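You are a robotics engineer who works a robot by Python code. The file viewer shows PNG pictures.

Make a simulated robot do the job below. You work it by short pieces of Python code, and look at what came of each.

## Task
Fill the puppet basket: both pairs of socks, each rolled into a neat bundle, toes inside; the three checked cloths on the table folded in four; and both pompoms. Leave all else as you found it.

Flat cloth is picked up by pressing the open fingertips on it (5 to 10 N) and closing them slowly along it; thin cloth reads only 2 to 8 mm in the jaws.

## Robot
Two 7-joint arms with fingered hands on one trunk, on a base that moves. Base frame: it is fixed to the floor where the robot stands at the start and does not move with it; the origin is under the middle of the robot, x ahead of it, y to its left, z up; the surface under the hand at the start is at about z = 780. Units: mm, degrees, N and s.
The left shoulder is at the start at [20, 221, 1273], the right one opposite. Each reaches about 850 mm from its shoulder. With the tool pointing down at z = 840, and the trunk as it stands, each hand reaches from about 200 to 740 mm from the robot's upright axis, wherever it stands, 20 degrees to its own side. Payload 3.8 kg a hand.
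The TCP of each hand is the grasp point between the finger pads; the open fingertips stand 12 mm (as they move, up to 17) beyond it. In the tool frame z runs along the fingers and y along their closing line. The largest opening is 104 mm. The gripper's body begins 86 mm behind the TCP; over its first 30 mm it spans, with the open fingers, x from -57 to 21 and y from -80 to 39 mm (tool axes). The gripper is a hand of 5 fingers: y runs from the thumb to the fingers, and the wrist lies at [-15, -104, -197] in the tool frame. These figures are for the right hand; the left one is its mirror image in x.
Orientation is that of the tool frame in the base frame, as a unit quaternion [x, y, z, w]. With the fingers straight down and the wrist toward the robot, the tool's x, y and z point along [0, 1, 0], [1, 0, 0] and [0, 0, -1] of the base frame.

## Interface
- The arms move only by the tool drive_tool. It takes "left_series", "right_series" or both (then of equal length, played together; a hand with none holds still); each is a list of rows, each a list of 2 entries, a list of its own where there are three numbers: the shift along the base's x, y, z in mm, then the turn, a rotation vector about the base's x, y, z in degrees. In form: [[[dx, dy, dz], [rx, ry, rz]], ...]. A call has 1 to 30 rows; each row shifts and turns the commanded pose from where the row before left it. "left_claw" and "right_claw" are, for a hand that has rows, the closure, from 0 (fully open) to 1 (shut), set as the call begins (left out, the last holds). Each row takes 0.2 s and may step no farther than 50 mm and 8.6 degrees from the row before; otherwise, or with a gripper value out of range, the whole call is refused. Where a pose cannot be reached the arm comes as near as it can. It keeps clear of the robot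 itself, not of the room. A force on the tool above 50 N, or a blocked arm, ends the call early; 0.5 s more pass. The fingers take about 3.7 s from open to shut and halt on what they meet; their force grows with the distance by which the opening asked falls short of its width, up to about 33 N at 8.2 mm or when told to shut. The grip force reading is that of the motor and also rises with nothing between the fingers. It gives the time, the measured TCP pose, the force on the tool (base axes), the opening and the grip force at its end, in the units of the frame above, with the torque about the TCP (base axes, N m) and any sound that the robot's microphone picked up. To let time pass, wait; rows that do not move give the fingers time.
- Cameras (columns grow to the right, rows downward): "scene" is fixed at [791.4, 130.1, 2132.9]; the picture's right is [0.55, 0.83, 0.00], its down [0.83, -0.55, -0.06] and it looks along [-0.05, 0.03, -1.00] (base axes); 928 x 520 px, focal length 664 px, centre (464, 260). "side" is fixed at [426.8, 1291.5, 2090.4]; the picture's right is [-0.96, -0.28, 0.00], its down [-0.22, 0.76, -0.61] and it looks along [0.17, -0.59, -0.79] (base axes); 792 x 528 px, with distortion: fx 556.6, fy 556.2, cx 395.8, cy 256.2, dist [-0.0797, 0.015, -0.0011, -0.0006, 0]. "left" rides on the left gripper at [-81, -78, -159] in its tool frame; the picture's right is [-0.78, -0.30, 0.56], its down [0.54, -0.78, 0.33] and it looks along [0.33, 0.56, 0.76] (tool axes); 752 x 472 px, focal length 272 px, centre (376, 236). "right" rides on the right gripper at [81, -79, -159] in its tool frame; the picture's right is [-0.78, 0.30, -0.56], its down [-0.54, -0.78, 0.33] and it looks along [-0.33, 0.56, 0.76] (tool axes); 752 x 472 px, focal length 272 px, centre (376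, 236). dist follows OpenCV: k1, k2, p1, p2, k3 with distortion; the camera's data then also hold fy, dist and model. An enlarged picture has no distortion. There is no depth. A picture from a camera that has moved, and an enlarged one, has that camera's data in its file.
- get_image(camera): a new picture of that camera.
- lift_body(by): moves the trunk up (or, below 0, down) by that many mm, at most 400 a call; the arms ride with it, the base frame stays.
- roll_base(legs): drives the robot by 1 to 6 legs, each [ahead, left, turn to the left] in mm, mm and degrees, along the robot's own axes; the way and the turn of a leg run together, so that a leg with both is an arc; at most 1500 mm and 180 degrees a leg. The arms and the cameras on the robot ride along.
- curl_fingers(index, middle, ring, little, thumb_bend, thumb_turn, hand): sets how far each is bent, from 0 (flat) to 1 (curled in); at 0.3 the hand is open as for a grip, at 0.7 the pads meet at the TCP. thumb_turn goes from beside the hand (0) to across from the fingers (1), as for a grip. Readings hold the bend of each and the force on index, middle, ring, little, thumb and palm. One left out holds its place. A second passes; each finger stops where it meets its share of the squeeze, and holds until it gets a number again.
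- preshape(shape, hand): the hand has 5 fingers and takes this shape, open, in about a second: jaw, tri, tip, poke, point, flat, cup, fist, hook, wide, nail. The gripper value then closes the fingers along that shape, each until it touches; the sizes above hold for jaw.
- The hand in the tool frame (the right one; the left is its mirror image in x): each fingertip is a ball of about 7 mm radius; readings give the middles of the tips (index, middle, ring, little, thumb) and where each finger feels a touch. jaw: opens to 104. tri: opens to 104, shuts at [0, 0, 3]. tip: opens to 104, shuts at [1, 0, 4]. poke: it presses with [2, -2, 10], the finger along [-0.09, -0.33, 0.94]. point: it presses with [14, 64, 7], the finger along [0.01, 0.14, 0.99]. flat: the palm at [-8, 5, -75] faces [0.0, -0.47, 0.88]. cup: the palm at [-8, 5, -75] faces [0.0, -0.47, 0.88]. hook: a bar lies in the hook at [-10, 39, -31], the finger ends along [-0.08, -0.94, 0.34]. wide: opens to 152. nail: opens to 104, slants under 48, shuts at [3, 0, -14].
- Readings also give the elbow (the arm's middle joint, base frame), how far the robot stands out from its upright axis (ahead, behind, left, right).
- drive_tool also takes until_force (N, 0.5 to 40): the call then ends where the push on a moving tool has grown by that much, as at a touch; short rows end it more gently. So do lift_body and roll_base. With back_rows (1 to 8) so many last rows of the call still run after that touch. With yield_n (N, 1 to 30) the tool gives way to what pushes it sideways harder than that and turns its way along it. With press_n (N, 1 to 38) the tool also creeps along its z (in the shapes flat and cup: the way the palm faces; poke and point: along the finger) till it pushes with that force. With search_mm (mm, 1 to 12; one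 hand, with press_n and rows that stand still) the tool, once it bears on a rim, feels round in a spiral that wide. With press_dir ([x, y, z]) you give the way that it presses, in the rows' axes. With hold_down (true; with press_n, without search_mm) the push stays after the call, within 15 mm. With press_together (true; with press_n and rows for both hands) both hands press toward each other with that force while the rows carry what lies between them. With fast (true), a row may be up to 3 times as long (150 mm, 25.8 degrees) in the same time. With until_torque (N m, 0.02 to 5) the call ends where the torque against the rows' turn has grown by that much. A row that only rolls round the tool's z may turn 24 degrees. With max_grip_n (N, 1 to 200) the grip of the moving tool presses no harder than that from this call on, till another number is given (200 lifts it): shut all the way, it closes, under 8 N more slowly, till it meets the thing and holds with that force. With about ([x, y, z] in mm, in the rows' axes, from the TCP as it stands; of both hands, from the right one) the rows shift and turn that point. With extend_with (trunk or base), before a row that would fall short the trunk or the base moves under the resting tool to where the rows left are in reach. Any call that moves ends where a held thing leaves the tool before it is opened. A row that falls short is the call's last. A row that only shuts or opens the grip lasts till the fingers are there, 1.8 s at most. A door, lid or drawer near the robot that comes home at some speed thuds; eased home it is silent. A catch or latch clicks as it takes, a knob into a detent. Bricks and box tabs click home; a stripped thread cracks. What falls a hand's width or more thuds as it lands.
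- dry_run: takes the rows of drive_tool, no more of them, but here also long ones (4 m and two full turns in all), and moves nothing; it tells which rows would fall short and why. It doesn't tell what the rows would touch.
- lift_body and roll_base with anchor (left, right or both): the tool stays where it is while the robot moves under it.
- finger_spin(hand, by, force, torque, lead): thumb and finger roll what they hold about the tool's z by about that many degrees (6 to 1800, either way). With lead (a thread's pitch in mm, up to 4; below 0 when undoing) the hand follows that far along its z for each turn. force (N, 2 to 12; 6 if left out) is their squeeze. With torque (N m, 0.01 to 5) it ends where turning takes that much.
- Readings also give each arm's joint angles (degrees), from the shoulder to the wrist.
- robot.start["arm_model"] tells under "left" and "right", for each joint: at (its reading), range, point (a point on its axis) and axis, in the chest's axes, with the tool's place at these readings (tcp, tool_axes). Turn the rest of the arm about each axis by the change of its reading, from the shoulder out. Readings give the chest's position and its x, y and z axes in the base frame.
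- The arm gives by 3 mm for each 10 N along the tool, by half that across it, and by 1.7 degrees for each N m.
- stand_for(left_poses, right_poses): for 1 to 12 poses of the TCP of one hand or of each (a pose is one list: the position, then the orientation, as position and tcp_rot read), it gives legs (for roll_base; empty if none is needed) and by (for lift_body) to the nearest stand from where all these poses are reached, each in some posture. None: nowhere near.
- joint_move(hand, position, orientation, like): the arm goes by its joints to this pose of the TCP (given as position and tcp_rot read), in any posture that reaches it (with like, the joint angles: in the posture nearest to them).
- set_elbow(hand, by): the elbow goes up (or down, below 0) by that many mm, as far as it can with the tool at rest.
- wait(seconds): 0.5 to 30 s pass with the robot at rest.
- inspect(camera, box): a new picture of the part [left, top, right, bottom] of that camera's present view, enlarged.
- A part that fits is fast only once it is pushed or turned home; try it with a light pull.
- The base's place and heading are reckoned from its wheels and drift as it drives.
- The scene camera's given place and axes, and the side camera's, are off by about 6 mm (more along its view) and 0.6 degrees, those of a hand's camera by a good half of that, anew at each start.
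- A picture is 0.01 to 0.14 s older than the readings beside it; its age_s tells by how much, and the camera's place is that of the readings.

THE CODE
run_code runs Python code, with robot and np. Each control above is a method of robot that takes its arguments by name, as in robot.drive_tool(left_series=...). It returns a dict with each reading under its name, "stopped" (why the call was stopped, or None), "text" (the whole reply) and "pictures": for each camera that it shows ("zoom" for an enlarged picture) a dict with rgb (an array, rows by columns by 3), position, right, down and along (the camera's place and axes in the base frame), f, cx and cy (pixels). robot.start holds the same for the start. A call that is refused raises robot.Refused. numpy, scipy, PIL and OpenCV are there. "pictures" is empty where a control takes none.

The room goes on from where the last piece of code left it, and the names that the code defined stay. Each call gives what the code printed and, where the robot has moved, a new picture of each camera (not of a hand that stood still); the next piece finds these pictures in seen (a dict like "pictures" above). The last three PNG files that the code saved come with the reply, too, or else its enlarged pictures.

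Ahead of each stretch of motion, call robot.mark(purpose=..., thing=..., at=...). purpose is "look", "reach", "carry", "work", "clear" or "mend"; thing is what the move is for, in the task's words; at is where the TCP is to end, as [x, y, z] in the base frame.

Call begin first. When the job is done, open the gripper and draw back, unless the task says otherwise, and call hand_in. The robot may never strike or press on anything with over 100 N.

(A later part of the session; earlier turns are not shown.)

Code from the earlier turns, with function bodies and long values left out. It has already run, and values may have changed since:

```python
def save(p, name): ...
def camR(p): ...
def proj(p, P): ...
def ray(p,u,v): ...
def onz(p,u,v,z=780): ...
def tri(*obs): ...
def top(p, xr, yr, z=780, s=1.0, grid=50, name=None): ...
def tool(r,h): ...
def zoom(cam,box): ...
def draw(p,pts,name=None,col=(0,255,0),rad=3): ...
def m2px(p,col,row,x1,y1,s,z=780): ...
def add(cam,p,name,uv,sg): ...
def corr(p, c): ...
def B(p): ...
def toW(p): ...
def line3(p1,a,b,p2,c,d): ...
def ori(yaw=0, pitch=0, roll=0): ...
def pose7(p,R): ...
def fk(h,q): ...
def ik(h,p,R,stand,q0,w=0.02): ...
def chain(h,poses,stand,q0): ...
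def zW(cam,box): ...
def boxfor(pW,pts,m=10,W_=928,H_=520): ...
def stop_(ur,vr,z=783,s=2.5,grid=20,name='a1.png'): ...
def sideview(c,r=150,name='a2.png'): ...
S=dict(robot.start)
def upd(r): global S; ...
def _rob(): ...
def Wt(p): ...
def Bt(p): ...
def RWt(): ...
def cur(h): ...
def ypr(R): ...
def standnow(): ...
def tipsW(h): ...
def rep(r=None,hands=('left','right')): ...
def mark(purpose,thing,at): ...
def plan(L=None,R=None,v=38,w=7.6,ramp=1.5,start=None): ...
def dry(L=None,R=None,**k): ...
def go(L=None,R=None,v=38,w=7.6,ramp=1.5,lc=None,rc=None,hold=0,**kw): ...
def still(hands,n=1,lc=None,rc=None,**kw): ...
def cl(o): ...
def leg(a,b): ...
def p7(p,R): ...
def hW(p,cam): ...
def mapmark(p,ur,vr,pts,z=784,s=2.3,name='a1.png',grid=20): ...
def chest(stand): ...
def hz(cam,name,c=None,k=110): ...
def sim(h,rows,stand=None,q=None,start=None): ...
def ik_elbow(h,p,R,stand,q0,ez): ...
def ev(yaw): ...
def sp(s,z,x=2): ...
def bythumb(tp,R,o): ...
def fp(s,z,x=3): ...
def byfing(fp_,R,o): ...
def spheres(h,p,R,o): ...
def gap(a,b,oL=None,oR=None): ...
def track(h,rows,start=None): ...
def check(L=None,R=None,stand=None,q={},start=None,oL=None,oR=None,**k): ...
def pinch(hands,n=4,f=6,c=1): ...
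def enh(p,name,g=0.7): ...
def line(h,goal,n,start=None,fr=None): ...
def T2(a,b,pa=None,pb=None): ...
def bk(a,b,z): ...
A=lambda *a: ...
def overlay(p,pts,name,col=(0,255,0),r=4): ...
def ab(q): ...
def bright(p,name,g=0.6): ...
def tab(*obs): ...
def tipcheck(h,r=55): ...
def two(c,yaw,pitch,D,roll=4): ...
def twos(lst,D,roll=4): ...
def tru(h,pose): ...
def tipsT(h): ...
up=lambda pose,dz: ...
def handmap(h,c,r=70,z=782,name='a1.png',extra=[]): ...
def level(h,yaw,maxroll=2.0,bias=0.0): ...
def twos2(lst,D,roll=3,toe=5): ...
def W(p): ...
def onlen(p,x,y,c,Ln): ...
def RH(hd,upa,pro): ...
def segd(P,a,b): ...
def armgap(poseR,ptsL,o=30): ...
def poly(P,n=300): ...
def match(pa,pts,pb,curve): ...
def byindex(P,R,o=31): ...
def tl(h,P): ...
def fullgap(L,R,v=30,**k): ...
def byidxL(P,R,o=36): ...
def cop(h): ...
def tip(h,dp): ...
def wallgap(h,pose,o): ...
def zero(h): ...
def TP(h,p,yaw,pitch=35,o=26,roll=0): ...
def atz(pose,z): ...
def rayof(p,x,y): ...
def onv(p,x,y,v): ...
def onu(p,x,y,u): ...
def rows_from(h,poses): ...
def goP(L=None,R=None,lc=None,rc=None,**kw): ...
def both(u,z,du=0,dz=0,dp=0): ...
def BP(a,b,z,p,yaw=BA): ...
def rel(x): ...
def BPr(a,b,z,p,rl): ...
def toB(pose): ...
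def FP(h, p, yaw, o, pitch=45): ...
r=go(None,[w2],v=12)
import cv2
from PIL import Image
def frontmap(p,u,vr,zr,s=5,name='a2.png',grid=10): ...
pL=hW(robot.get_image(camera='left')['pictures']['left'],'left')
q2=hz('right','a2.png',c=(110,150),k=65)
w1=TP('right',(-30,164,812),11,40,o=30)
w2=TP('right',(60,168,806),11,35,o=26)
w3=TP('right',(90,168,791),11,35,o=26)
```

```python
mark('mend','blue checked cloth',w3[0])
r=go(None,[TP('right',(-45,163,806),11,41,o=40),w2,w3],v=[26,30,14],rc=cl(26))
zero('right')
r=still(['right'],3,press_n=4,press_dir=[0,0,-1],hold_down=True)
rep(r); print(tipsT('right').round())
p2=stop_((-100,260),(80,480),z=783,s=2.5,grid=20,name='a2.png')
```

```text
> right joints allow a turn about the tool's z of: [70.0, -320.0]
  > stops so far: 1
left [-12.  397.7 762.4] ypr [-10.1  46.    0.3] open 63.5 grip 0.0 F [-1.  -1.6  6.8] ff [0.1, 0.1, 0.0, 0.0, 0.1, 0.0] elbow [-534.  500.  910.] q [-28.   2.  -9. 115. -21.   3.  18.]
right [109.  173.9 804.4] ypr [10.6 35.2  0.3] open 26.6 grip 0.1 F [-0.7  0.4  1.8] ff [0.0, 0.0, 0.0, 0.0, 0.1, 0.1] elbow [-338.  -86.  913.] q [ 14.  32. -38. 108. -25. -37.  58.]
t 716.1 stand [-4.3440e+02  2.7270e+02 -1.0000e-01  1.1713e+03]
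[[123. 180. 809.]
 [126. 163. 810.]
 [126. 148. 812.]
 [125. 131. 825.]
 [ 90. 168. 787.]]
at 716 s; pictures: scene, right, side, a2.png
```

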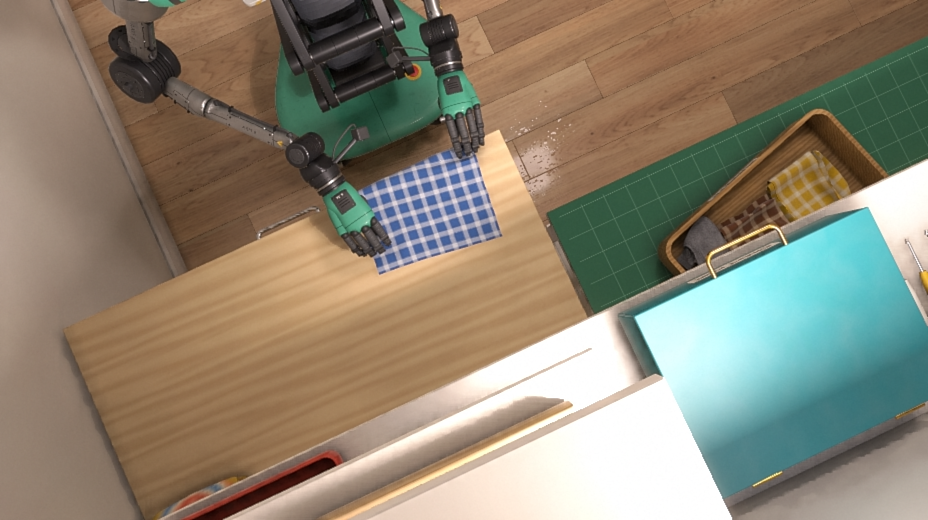

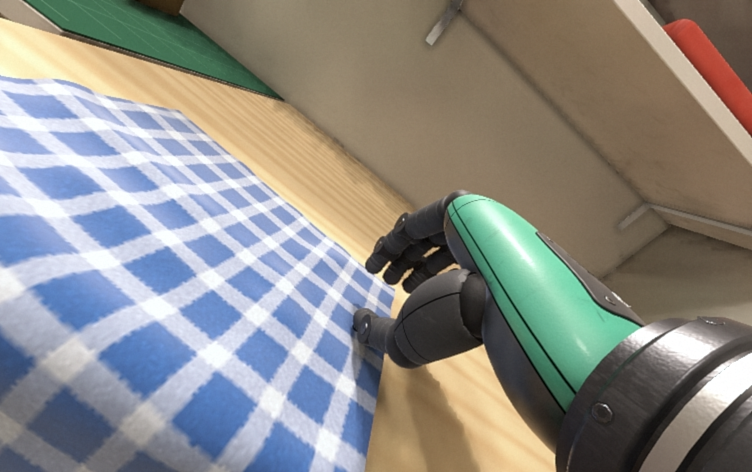

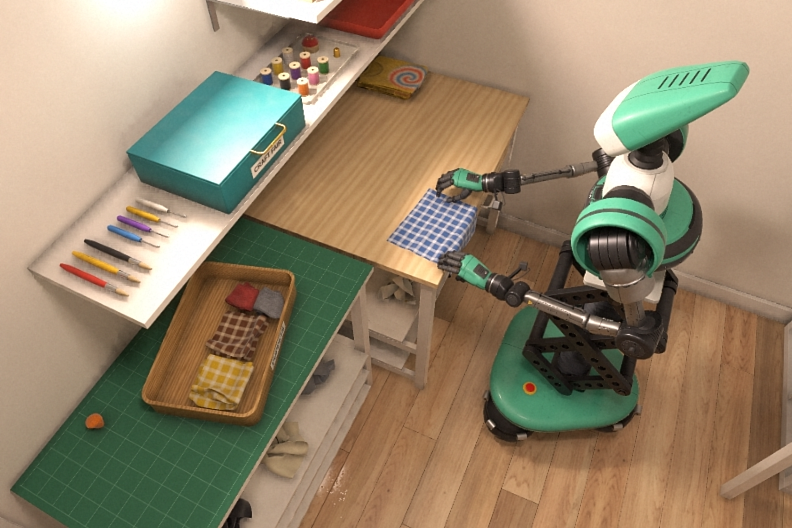

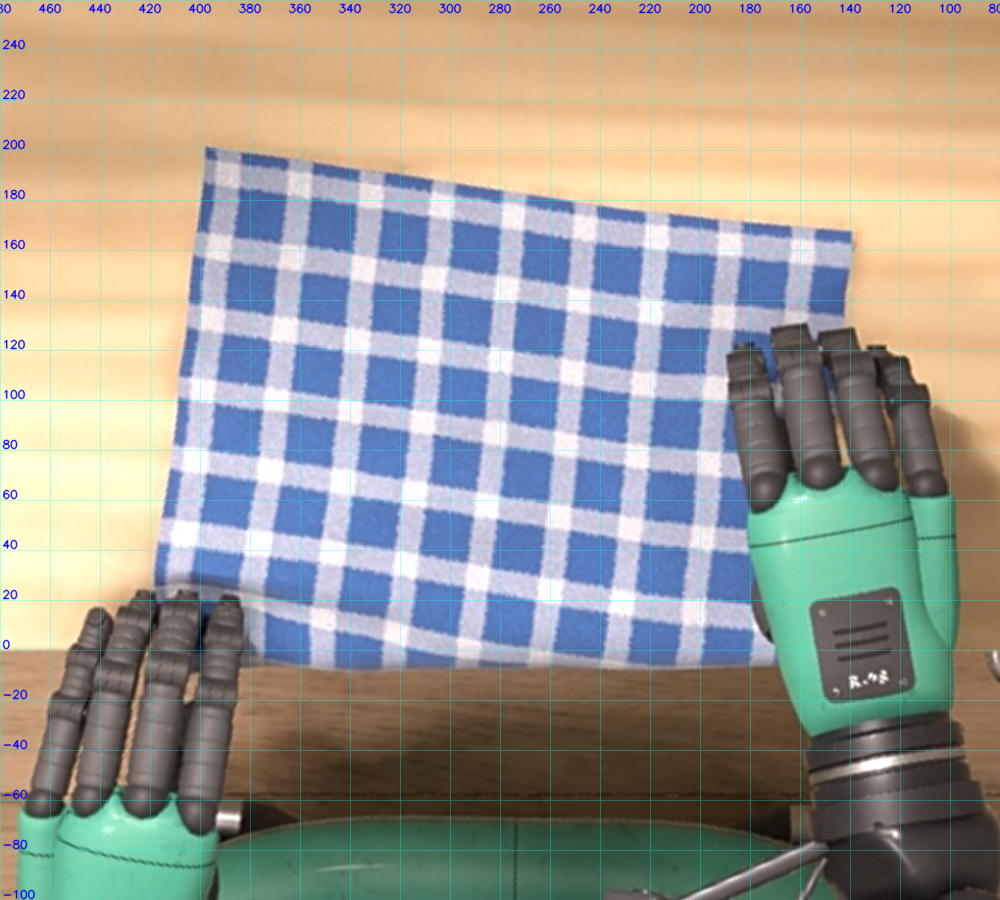

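```python
pl_,Rl_=cur('left'); pr_,Rr_=cur('right')
f=tipsW('left')[:2].mean(0)
Rn=ori(-10,41,0)
Lp=(f+np.array([38,1,0])+(Rn*Rl_.inv()).apply(pl_-f),Rn)
Rp=(pr_+np.array([56,4,0]),Rr_)
print(Lp[0])
mark('mend','blue checked cloth',Rp[0])
r=go([Lp],[Rp],v=9,press_n=5,press_dir=[0,0,-1],hold_down=True)
rep(r); print(tipsT('left').round(),tipsT('right').round())
p2=stop_((-100,280),(80,480),z=783,s=2.5,grid=20,name='a2.png')
p3=sideview((20,280,770),170,'a3.png')
```

```text
[ 24.03852049 399.03095706 765.03635582]
  > left joints allow a turn about the tool's z of: [70.0, -10.0]
  > right joints allow a turn about the tool's z of: [70.0, -320.0]
  > stops so far: 1
left [ 23.5 399.7 765.1] ypr [-10.6  41.2   0.3] open 63.1 grip 0.0 F [-3.  -1.8  5.7] ff [0.0, 0.0, 0.0, 0.0, 0.0, 0.1] elbow [-495.  525.  894.] q [-20.   7. -11. 114. -18.  -9.  20.]
right [163.9 178.6 805.7] ypr [10.8 35.2  0.3] open 27.4 grip 0.1 F [-1.9  0.7  6.1] ff [0.1, 0.0, 0.0, 0.1, 0.0, 0.1] elbow [-294.  -66.  916.] q [ 23.  27. -40.  97. -20. -34.  55.]
t 718.3 stand [-4.3450e+02  2.7270e+02 -1.0000e-01  1.1716e+03]
[[ 54. 389. 787.]
 [ 57. 404. 787.]
 [ 58. 422. 791.]
 [ 53. 438. 801.]
 [ -4. 404. 737.]] [[178. 185. 811.]
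 [181. 168. 812.]
 [181. 152. 814.]
 [180. 135. 826.]
 [144. 173. 789.]]
at 718 s; pictures: scene, right, left, side, a2.png, a3.png
```

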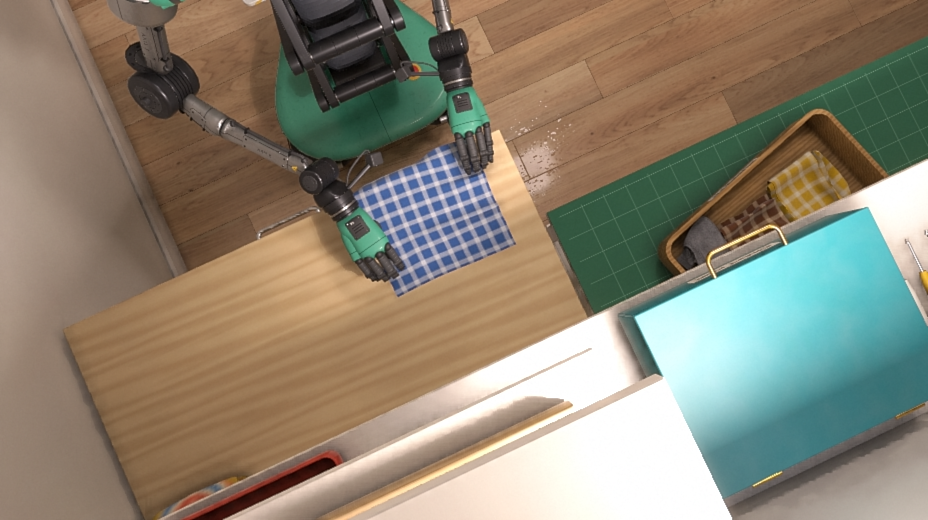

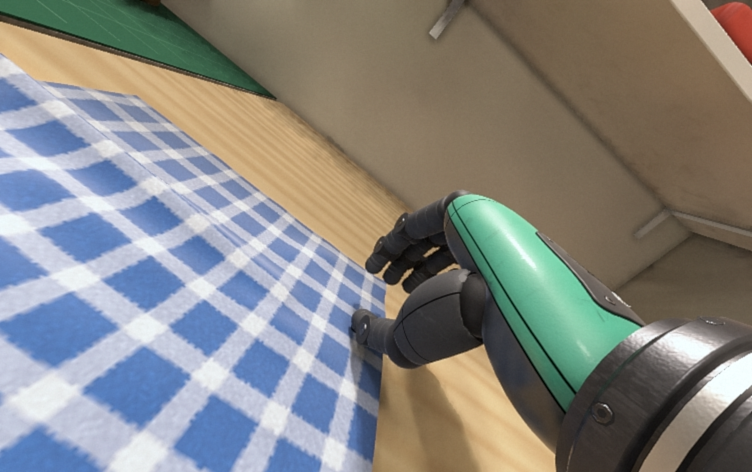

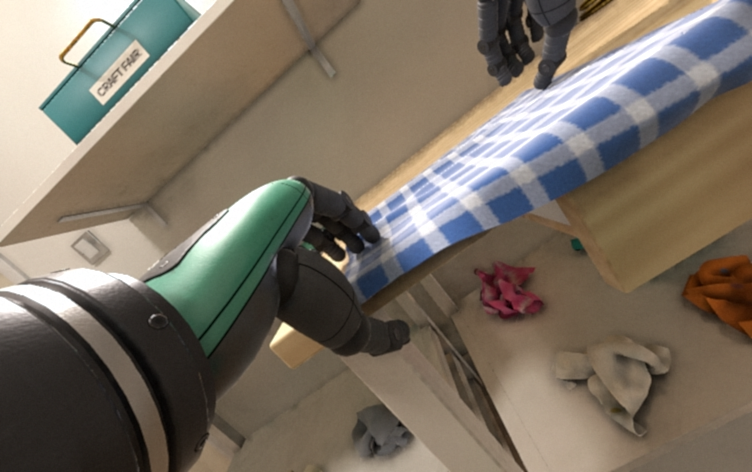

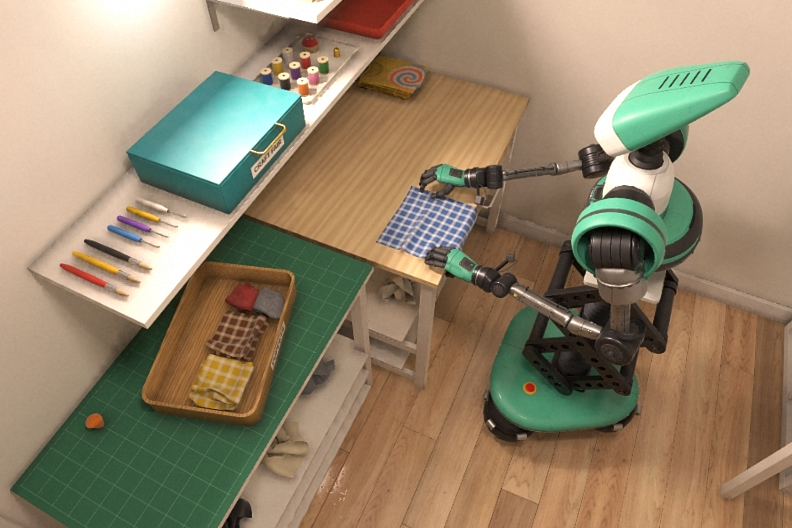

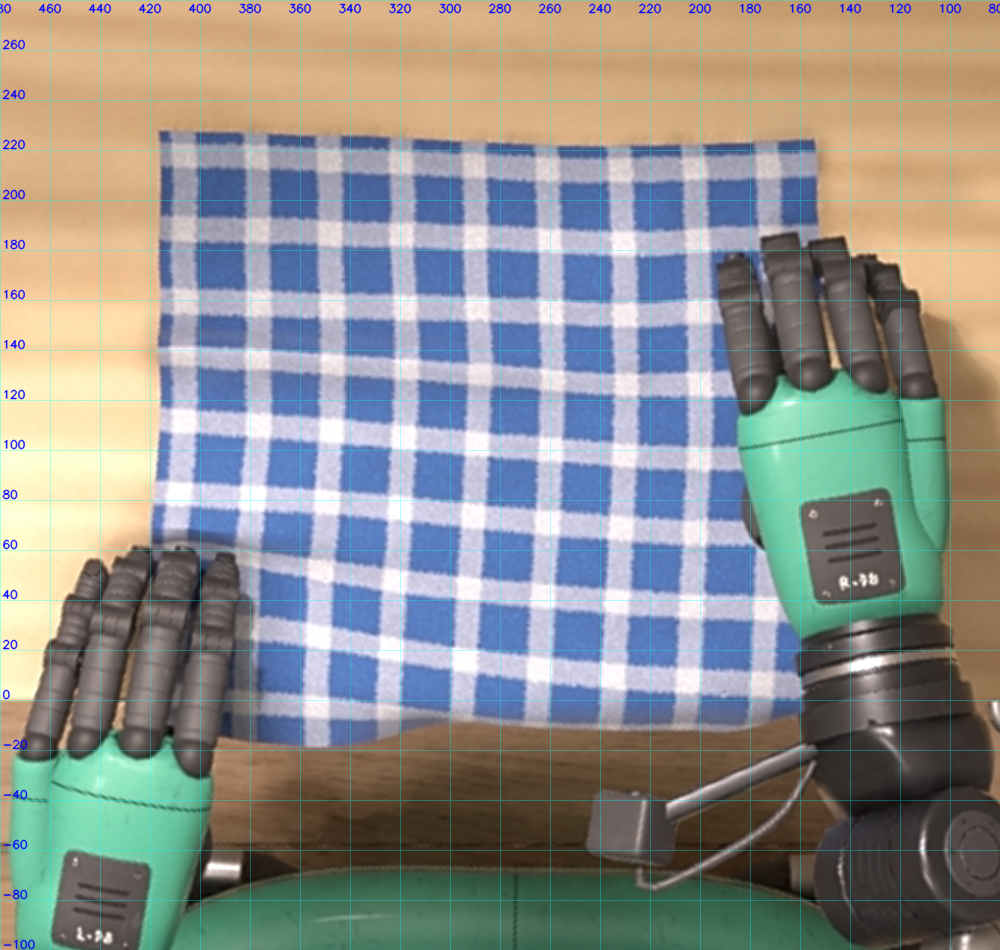

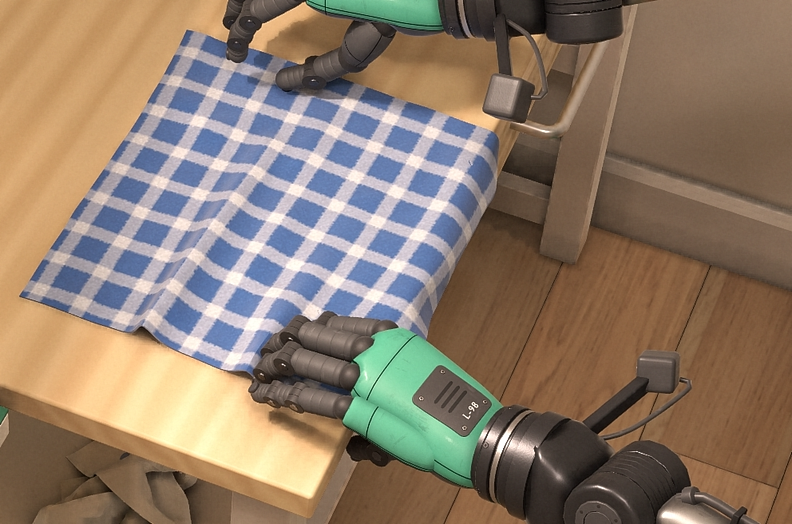

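```python
mark('reach','blue checked cloth',TP('left',(-13,400,782),-10,45,o=22)[0])
r=go([TP('left',(-8,402,746),-10,44,o=63)],None,v=8)
o0=S['left_opening']; print(o0)
path=[(-9,401.5,749),(-10,401,753),(-12,400.5,758),(-15,400,764),(-17.5,400,770),(-18.5,400,775),(-17,400,779),(-14.5,400,781),(-13,400,782)]
Lw=[TP('left',p,-10,45,o=max(22,o0-5.4*(i+1))) for i,p in enumerate(path)]
r=goP(Lw,None,lc=cl(22))
rep(r); print(tipsT('left').round())
q1=hz('left','a1.png',c=(385,290),k=70)
p2=stop_((-100,280),(80,480),z=783,s=2.5,grid=20,name='a2.png')
p3=sideview((0,400,780),70,'a3.png')
```

```text
62.3
  > left joints allow a turn about the tool's z of: [70.0, -10.0]
  > stops so far: 1
left [ -2.3 398.3 796.9] ypr [-9.5 45.  -0.3] open 22.0 grip 0.1 F [-1.1 -1.7 -2.1] ff [0.1, 0.1, 0.0, 0.1, 0.0, 0.0] elbow [-529.  515.  908.] q [-27.   5. -10. 121. -20.  -5.  18.]
right [165.5 179.4 806.2] ypr [10.7 35.3  0.3] open 26.2 grip 0.1 F [-1.8  0.8  5.8] ff [0.1, 0.0, 0.1, 0.1, 0.0, 0.0] elbow [-295.  -65.  916.] q [ 23.  27. -40.  97. -20. -34.  55.]
t 721.7 stand [-4.3450e+02  2.7270e+02 -1.0000e-01  1.1715e+03]
[[ 12. 390. 806.]
 [ 15. 407. 806.]
 [ 16. 424. 810.]
 [ 11. 440. 820.]
 [-14. 400. 781.]]
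at 722 s; pictures: scene, left, side, a1.png, a2.png, a3.png
```

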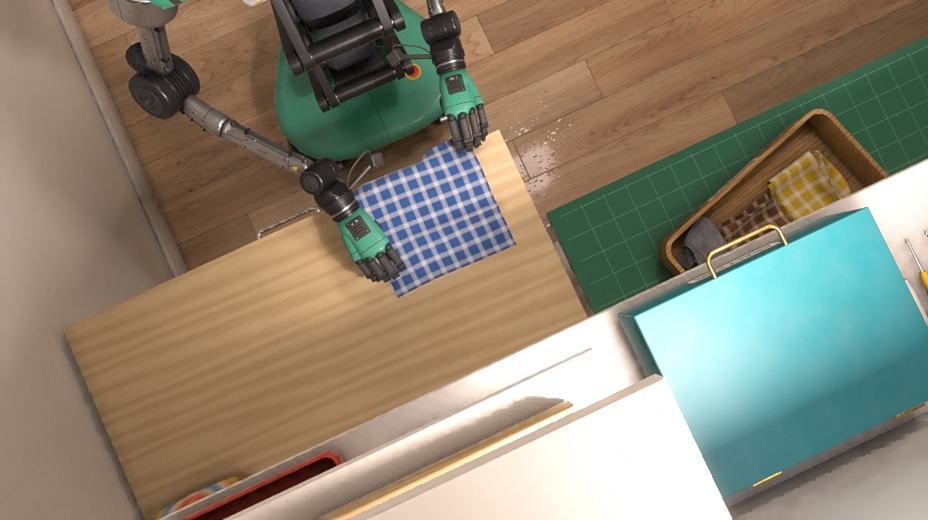

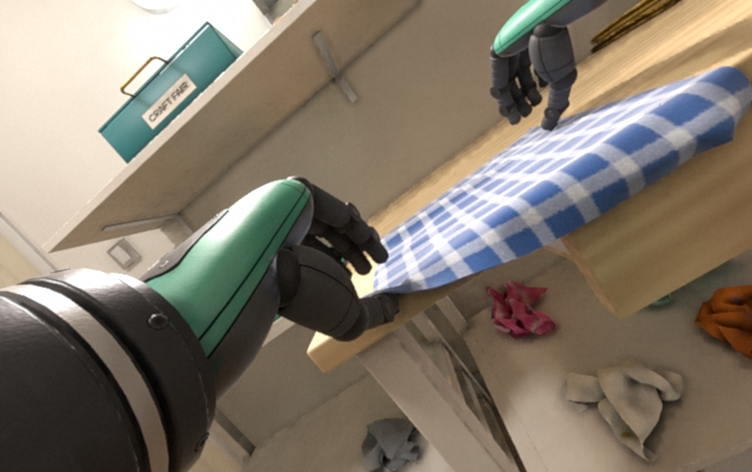

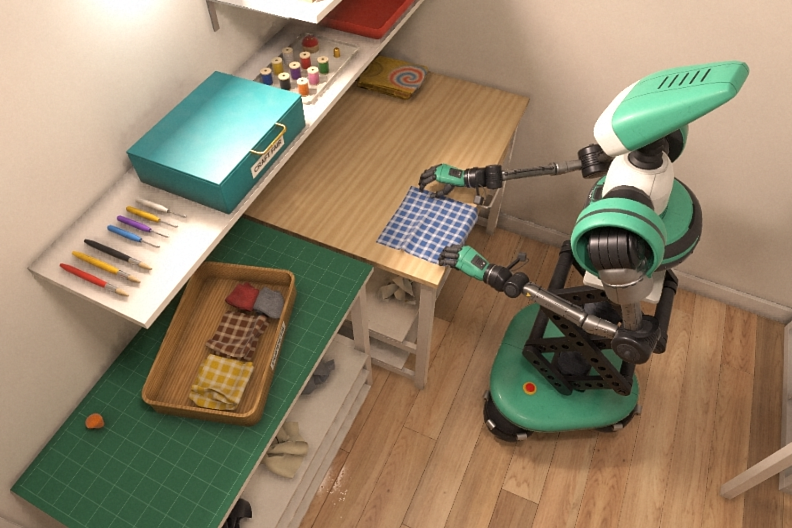

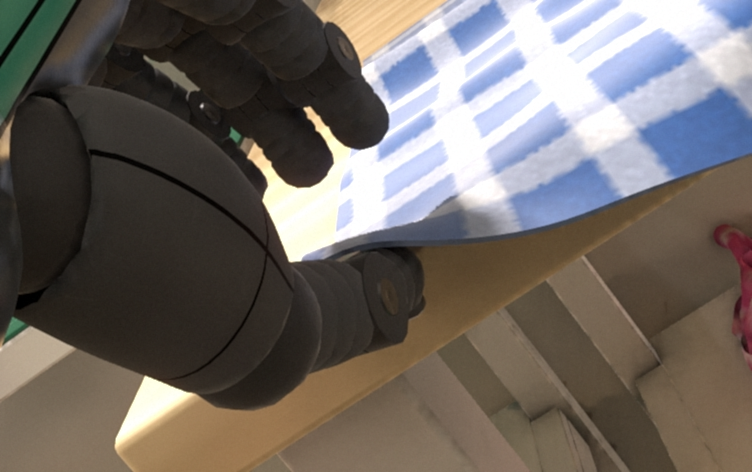

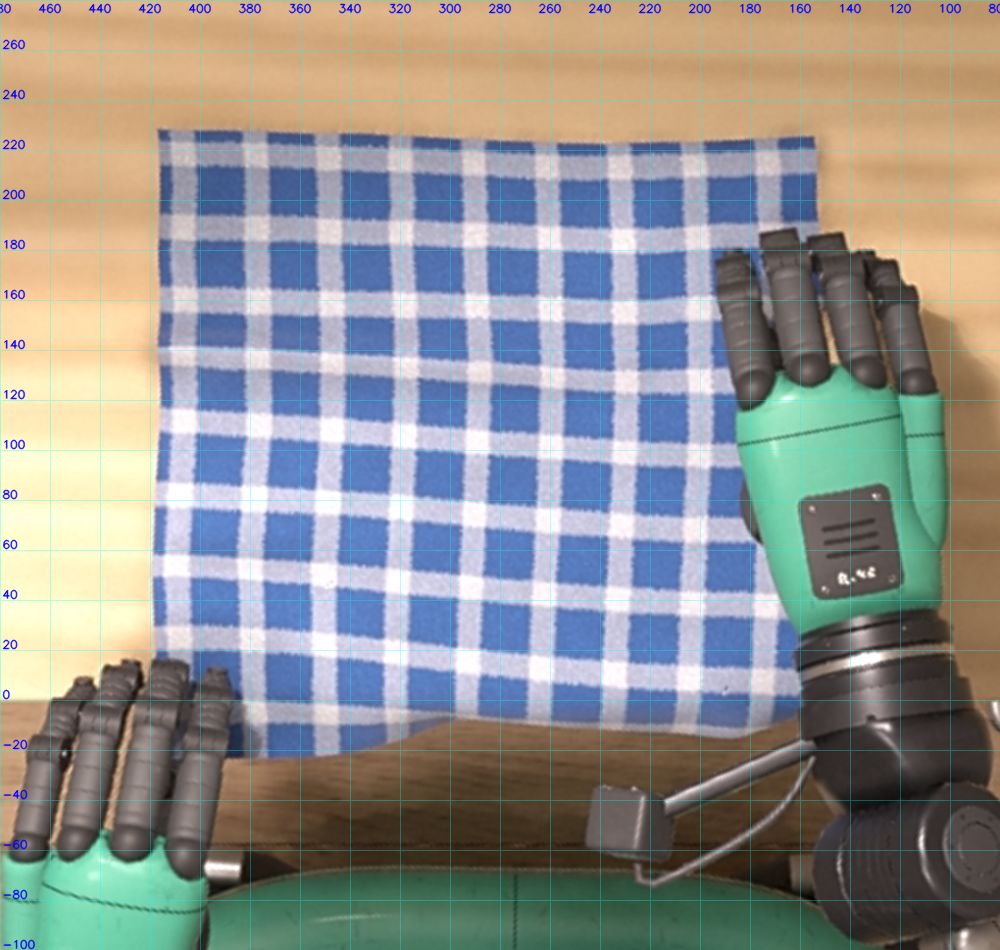

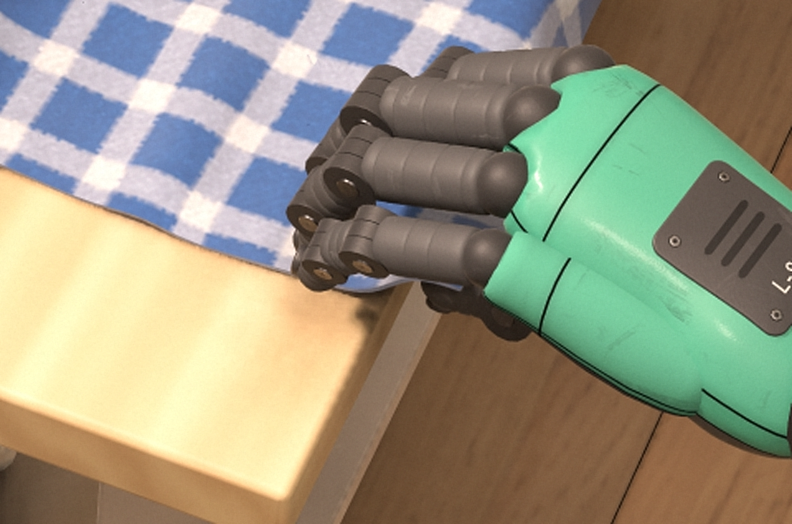

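```python
Lw=[TP('left',p,-10,45,o=o) for p,o in[((-11,401,783),22),((-10,401,783),16),((-10,401,783),10.5),((-10,401,783),5),((-10,401,783),0),((-10,401,783),0),((-10,401,783),0),((-10,401,783),0)]]
r=goP(Lw[:1],None)
r=goP(Lw[1:],None,lc=1)
rep(r,['left']); print(tipsT('left').round())
q1=hz('left','a1.png',c=(385,290),k=70)
q3=hz('left','a3.png',c=(660,150),k=57)
p2=stop_((-100,280),(80,480),z=783,s=2.5,grid=20,name='a2.png')
```

```text
> left joints allow a turn about the tool's z of: [70.0, -10.0]
  > stops so far: 1
left [ -7.4 400.1 791.4] ypr [-10.2  45.1  -0.1] open 0.0 grip 32.9 F [-3.1 -1.8  2.1] ff [0.0, 0.0, 0.0, 0.0, 0.0, 0.1] elbow [-532.  518.  910.] q [-28.   6. -10. 121. -19.  -4.  19.]
t 724.1 stand [-4.3450e+02  2.7270e+02 -1.0000e-01  1.1715e+03]
[[ -4. 394. 791.]
 [ -0. 412. 790.]
 [ -3. 427. 792.]
 [ -7. 444. 801.]
 [ -7. 402. 788.]]
at 725 s; pictures: scene, left, side, a1.png, a3.png, a2.png
```

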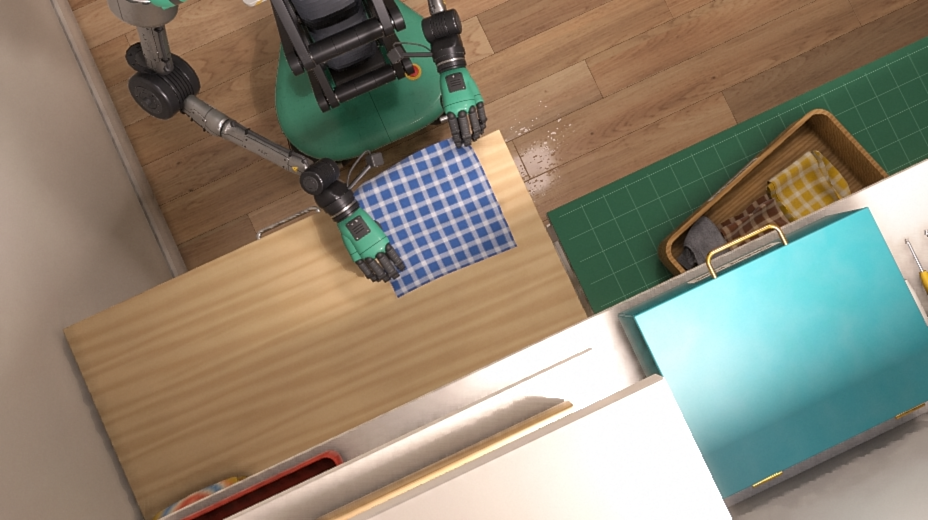

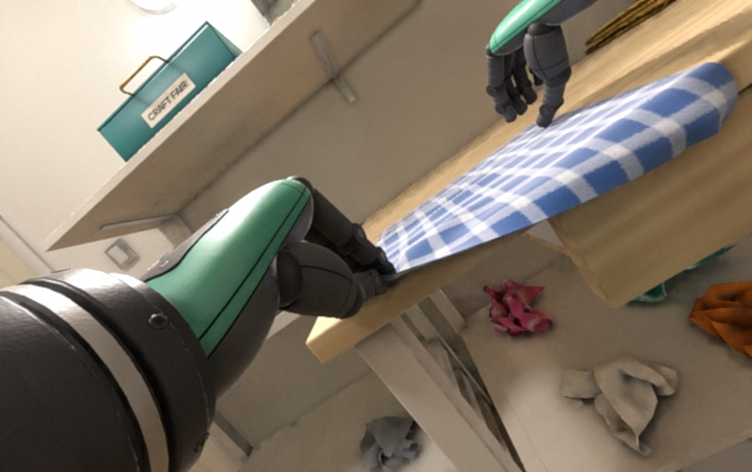

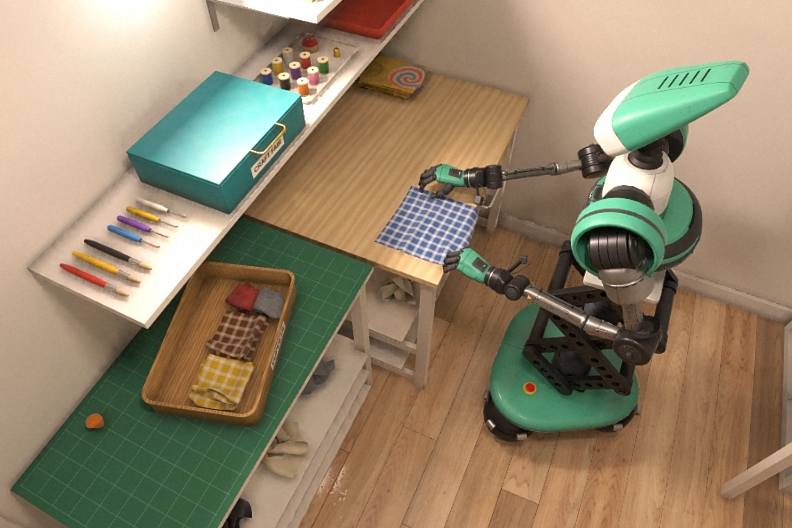

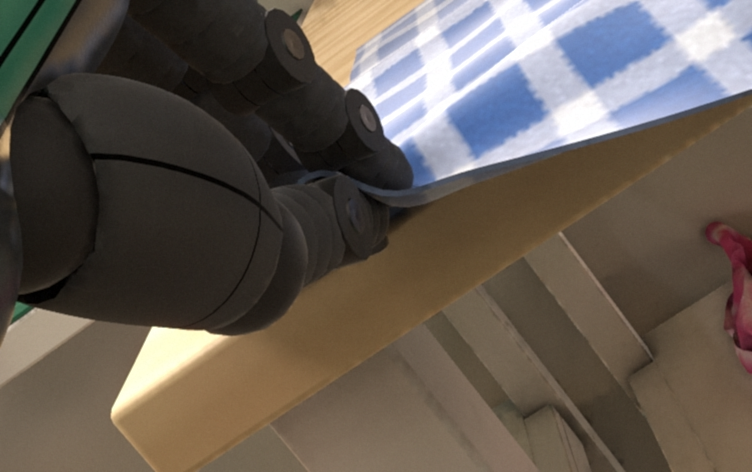

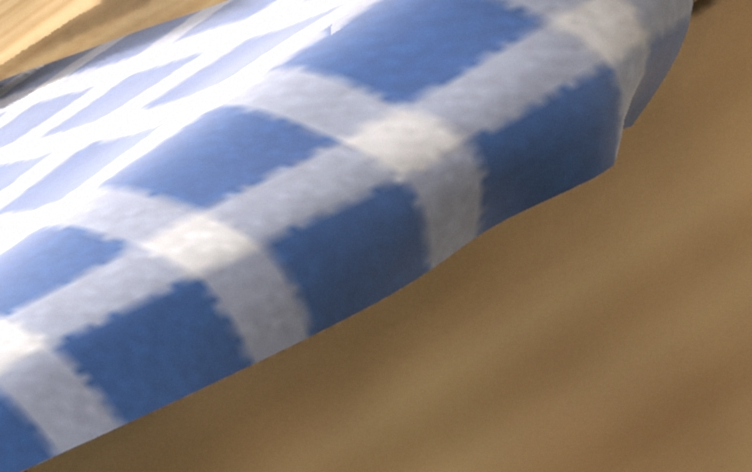

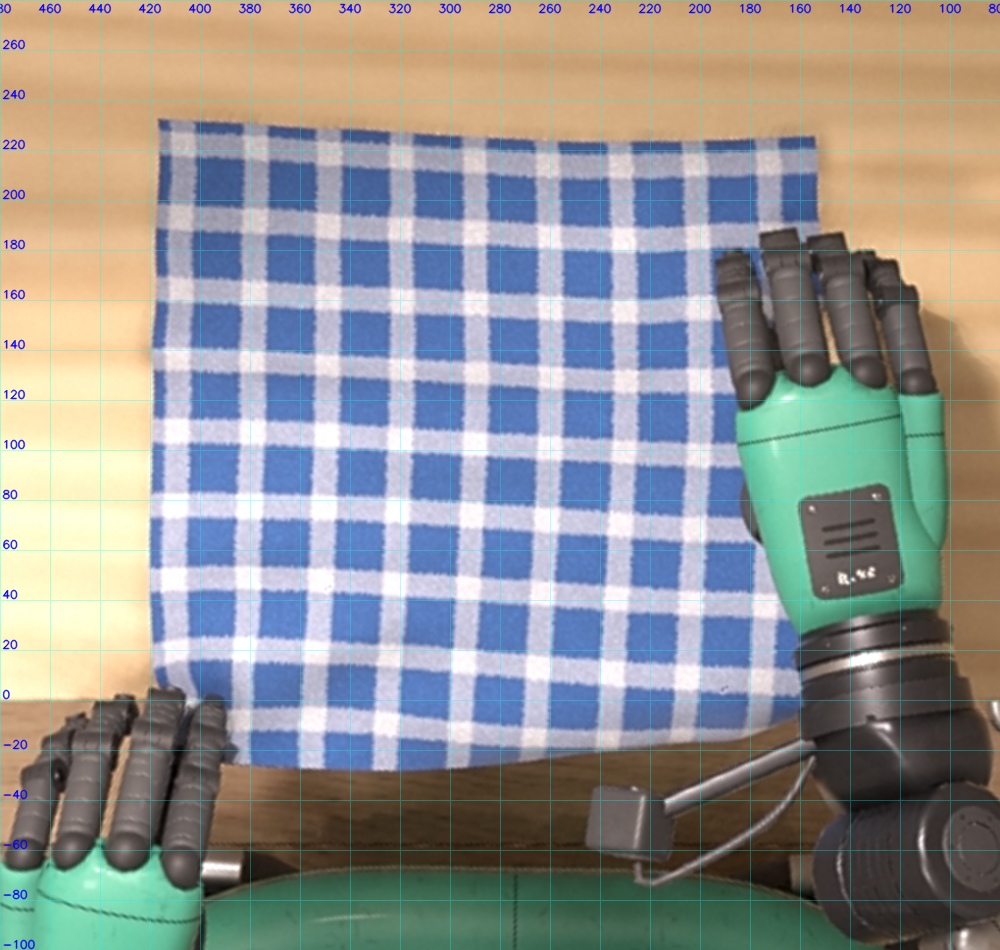

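```python
Rw=[TP('right',(138,174,803),11,36,o=26),TP('right',(20,177,812),11,42,o=42),TP('right',(-42,178,792),11,45,o=56),TP('right',(-44,178,755),11,45,o=58),TP('right',(-13,178,745),11,45,o=58)]
print(check(None,Rw))
mark('reach','blue checked cloth',TP('right',(-10,178,783),11,45,o=0)[0])
r=go(None,Rw[:1],v=14,ramp=0.5)
r=go(None,Rw[1:],v=[34,28,20,14],rc=cl(58))
rep(r); print(tipsT('right').round())
q1=hz('right','a1.png',c=(365,300),k=75)
q3=hz('left','a3.png',c=(660,150),k=57)
p2=stop_((-100,280),(80,480),z=783,s=2.5,grid=20,name='a2.png')
```

```text
right 9 rows err 0.0 0.0 elbow v min -90.0 z min 906.0 wrist v min 127.0 z min 842.0 cam z min 833.0   
   q min [-17.  28. -39. 101. -75. -37.  55.] max [ 22.  32. -32. 127. -20. -28.  89.] end [-11.  28. -33. 114. -73. -28.  88.]
hand gap 71
True
  > right joints allow a turn about the tool's z of: [50.0, -110.0]
  > stops so far: 1
left [ -7.1 400.2 791.4] ypr [-10.2  45.1  -0.1] open 0.0 grip 32.7 F [-1.1 -1.4  0.5] ff [0.1, 0.1, 0.1, 0.0, 0.0, 0.0] elbow [-532.  518.  911.] q [-28.   6. -10. 121. -19.  -4.  19.]
right [ 13.  185.2 776.6] ypr [11.3 44.9 -0.3] open 56.2 grip 0.1 F [-0.1  0.7 -0.3] ff [0.0, 0.0, 0.1, 0.1, 0.0, 0.0] elbow [-457.  -59.  903.] q [-12.  25. -30. 114. -72. -25.  85.]
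t 728.7 stand [-4.3450e+02  2.7270e+02 -1.0000e-01  1.1716e+03]
[[ 37. 194. 796.]
 [ 39. 177. 795.]
 [ 40. 161. 799.]
 [ 36. 144. 809.]
 [-13. 177. 745.]]
at 729 s; pictures: scene, right, side, a1.png, a3.png, a2.png
```

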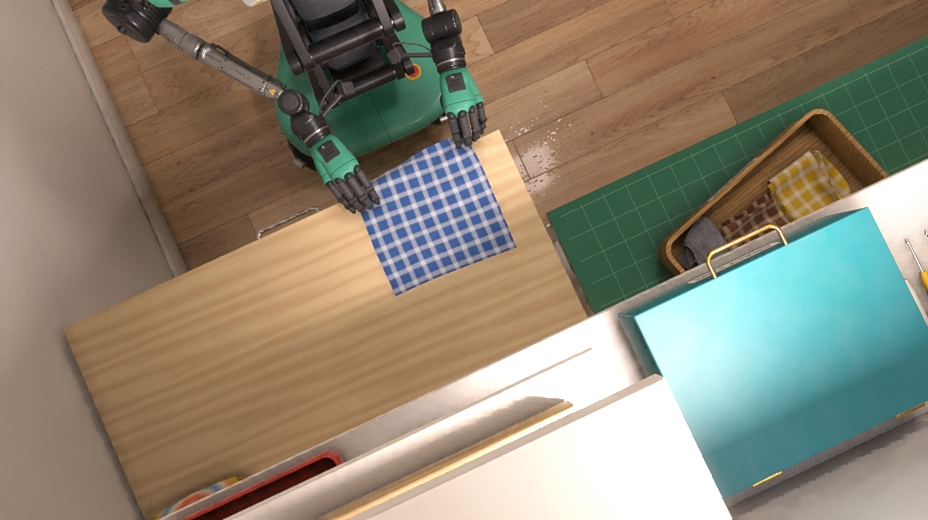

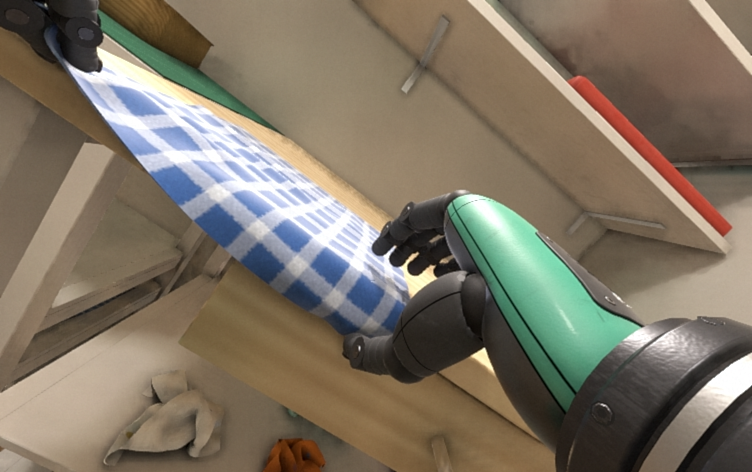

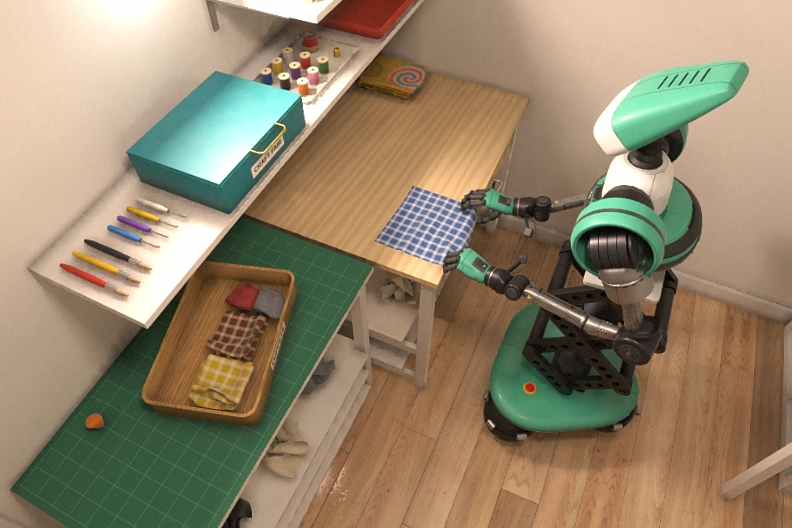

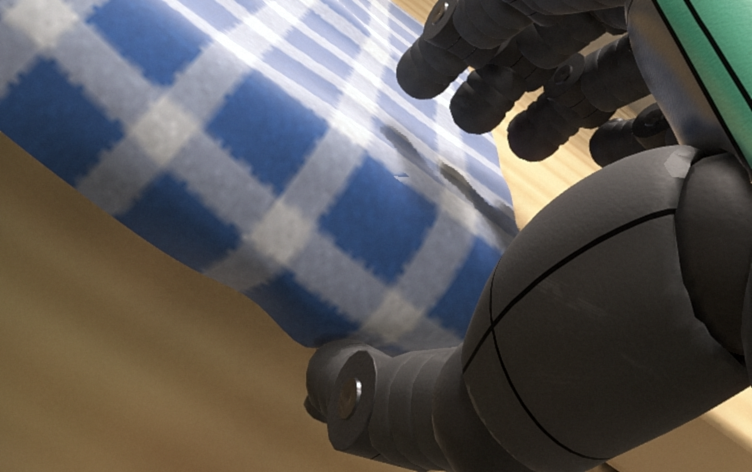

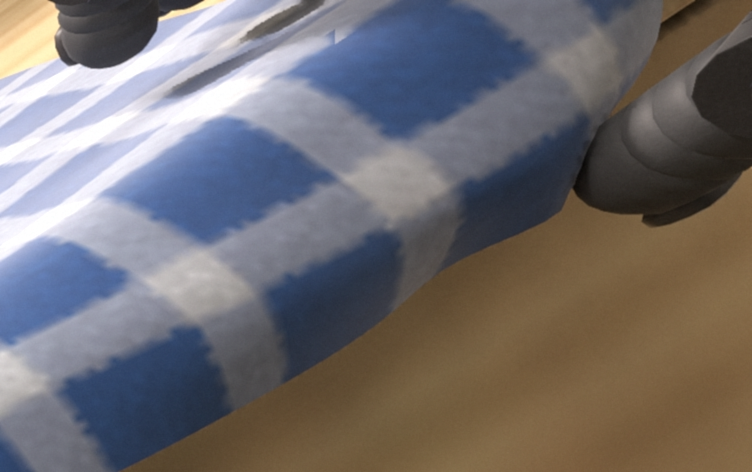

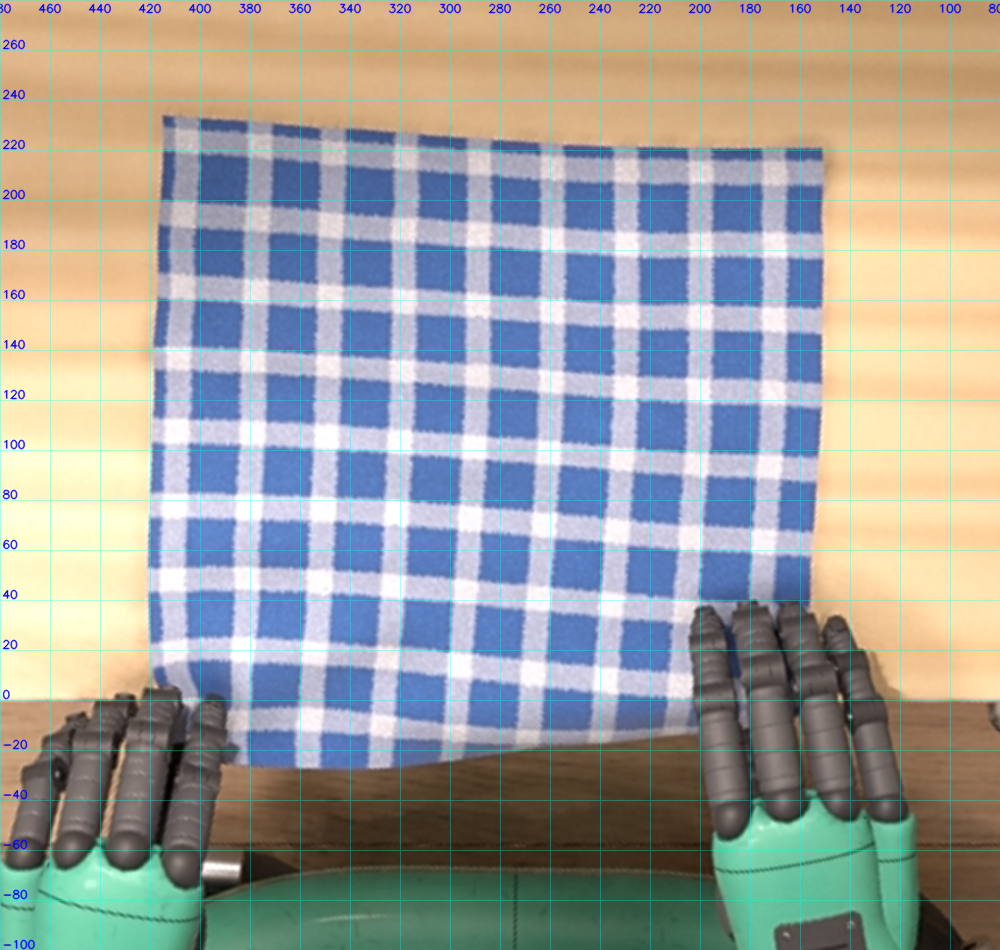

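```python
print(onv(q3,560,210,191).round(1), tri((q3,560,210),(q1,308,346)))
print('tip',tri((q3,334,38),(q1,402,177)))
print('x1',tri((q3,395,180),(q1,278,235)),'x2',tri((q3,585,62),(q1,395,318)),'edge stripe2',tri((q3,420,290),(q1,225,280)))
print('thumb seen',onv(q3,622,170,177).round(1),tipsT('right')[4].round(1))
```

```text
[-14.6 191.  750.2] (array([ -8.4, 185. , 745.9]), [0.7, 0.7])
tip (array([  6.9, 188.1, 781.9]), [1.4, 1.4])
x1 (array([-11.9, 204.6, 764.5]), [1.8, 1.8]) x2 (array([-10.3, 175.6, 763.2]), [1.6, 1.6]) edge stripe2 (array([ -9.4, 206.7, 747.9]), [0.4, 0.4])
thumb seen [ -9.3 177.  747.4] [-13.4 177.3 744.7]
at 729 s; pictures: none, as the robot has not moved
```

```python
a=hz('right','a1.png',c=(200,310),k=50); b=hz('left','a2.png',c=(590,265),k=50)
```

```text
at 729 s; pictures: a1.png, a2.png
```

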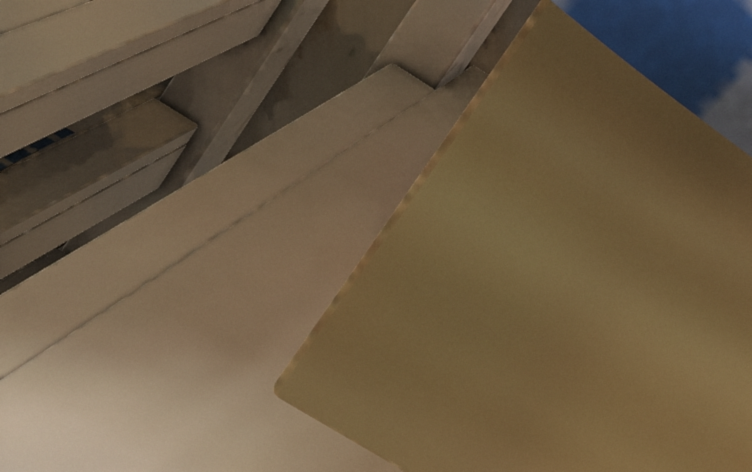

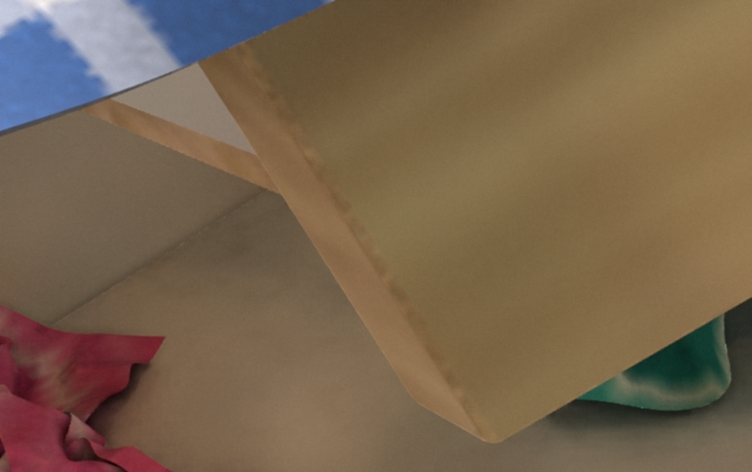

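```python
print(tri((a,275,391),(b,493,443)))
```

```text
(array([ 13.5, 268.5, 656.8]), [0.1, 0.1])
at 729 s; pictures: none, as the robot has not moved
```

```python
Rw=[TP('right',p,11,45,o=o) for p,o in[((-15,178,741),62),((-13,179,736),66),((-8,180,735),66),((-5,180,736),66),((-6,180,740),66),((-12,180,744),66)]]
r=goP(None,Rw,rc=cl(66))
print(RWt().apply(S['right_ft_force']).round(1))
o0=S['right_opening']
path=[(-17,180,748),(-21,180,753),(-24,180,759),(-26,180,765),(-26,180,771),(-25,180,776),(-22,180,780),(-18,180,782),(-14,180,783)]
Rw=[TP('right',p,11,45,o=max(22,o0-5.4*(i+1))) for i,p in enumerate(path)]
if not r['stopped']: r=goP(None,Rw,rc=cl(22))
rep(r); print(tipsT('right').round())
q1=hz('right','a1.png',c=(365,300),k=75)
q3=hz('left','a3.png',c=(660,120),k=57)
p2=stop_((-100,280),(80,480),z=783,s=2.5,grid=20,name='a2.png')
```

```text
[-0.3  0.4 -0.5]
  > right joints allow a turn about the tool's z of: [40.0, -110.0]
  > stops so far: 1
left [ -7.  400.1 791.4] ypr [-10.2  45.1  -0.1] open 0.0 grip 33.1 F [-1.4 -1.4  0.7] ff [0.0, 0.1, 0.0, 0.0, 0.1, 0.0] elbow [-532.  518.  911.] q [-28.   6. -10. 121. -19.  -4.  19.]
right [5.000e-01 1.853e+02 8.018e+02] ypr [11.  45.3  0.2] open 20.5 grip 0.1 F [-0.6  0.6 -0.3] ff [0.0, 0.0, 0.0, 0.0, 0.0, 0.1] elbow [-467.  -67.  909.] q [-15.  27. -30. 120. -67. -27.  80.]
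t 732.5 stand [-4.3450e+02  2.7270e+02 -1.0000e-01  1.1716e+03]
[[ 12. 192. 809.]
 [ 15. 175. 807.]
 [ 15. 159. 810.]
 [ 11. 143. 821.]
 [-14. 181. 782.]]
at 732 s; pictures: scene, right, side, a1.png, a3.png, a2.png
```

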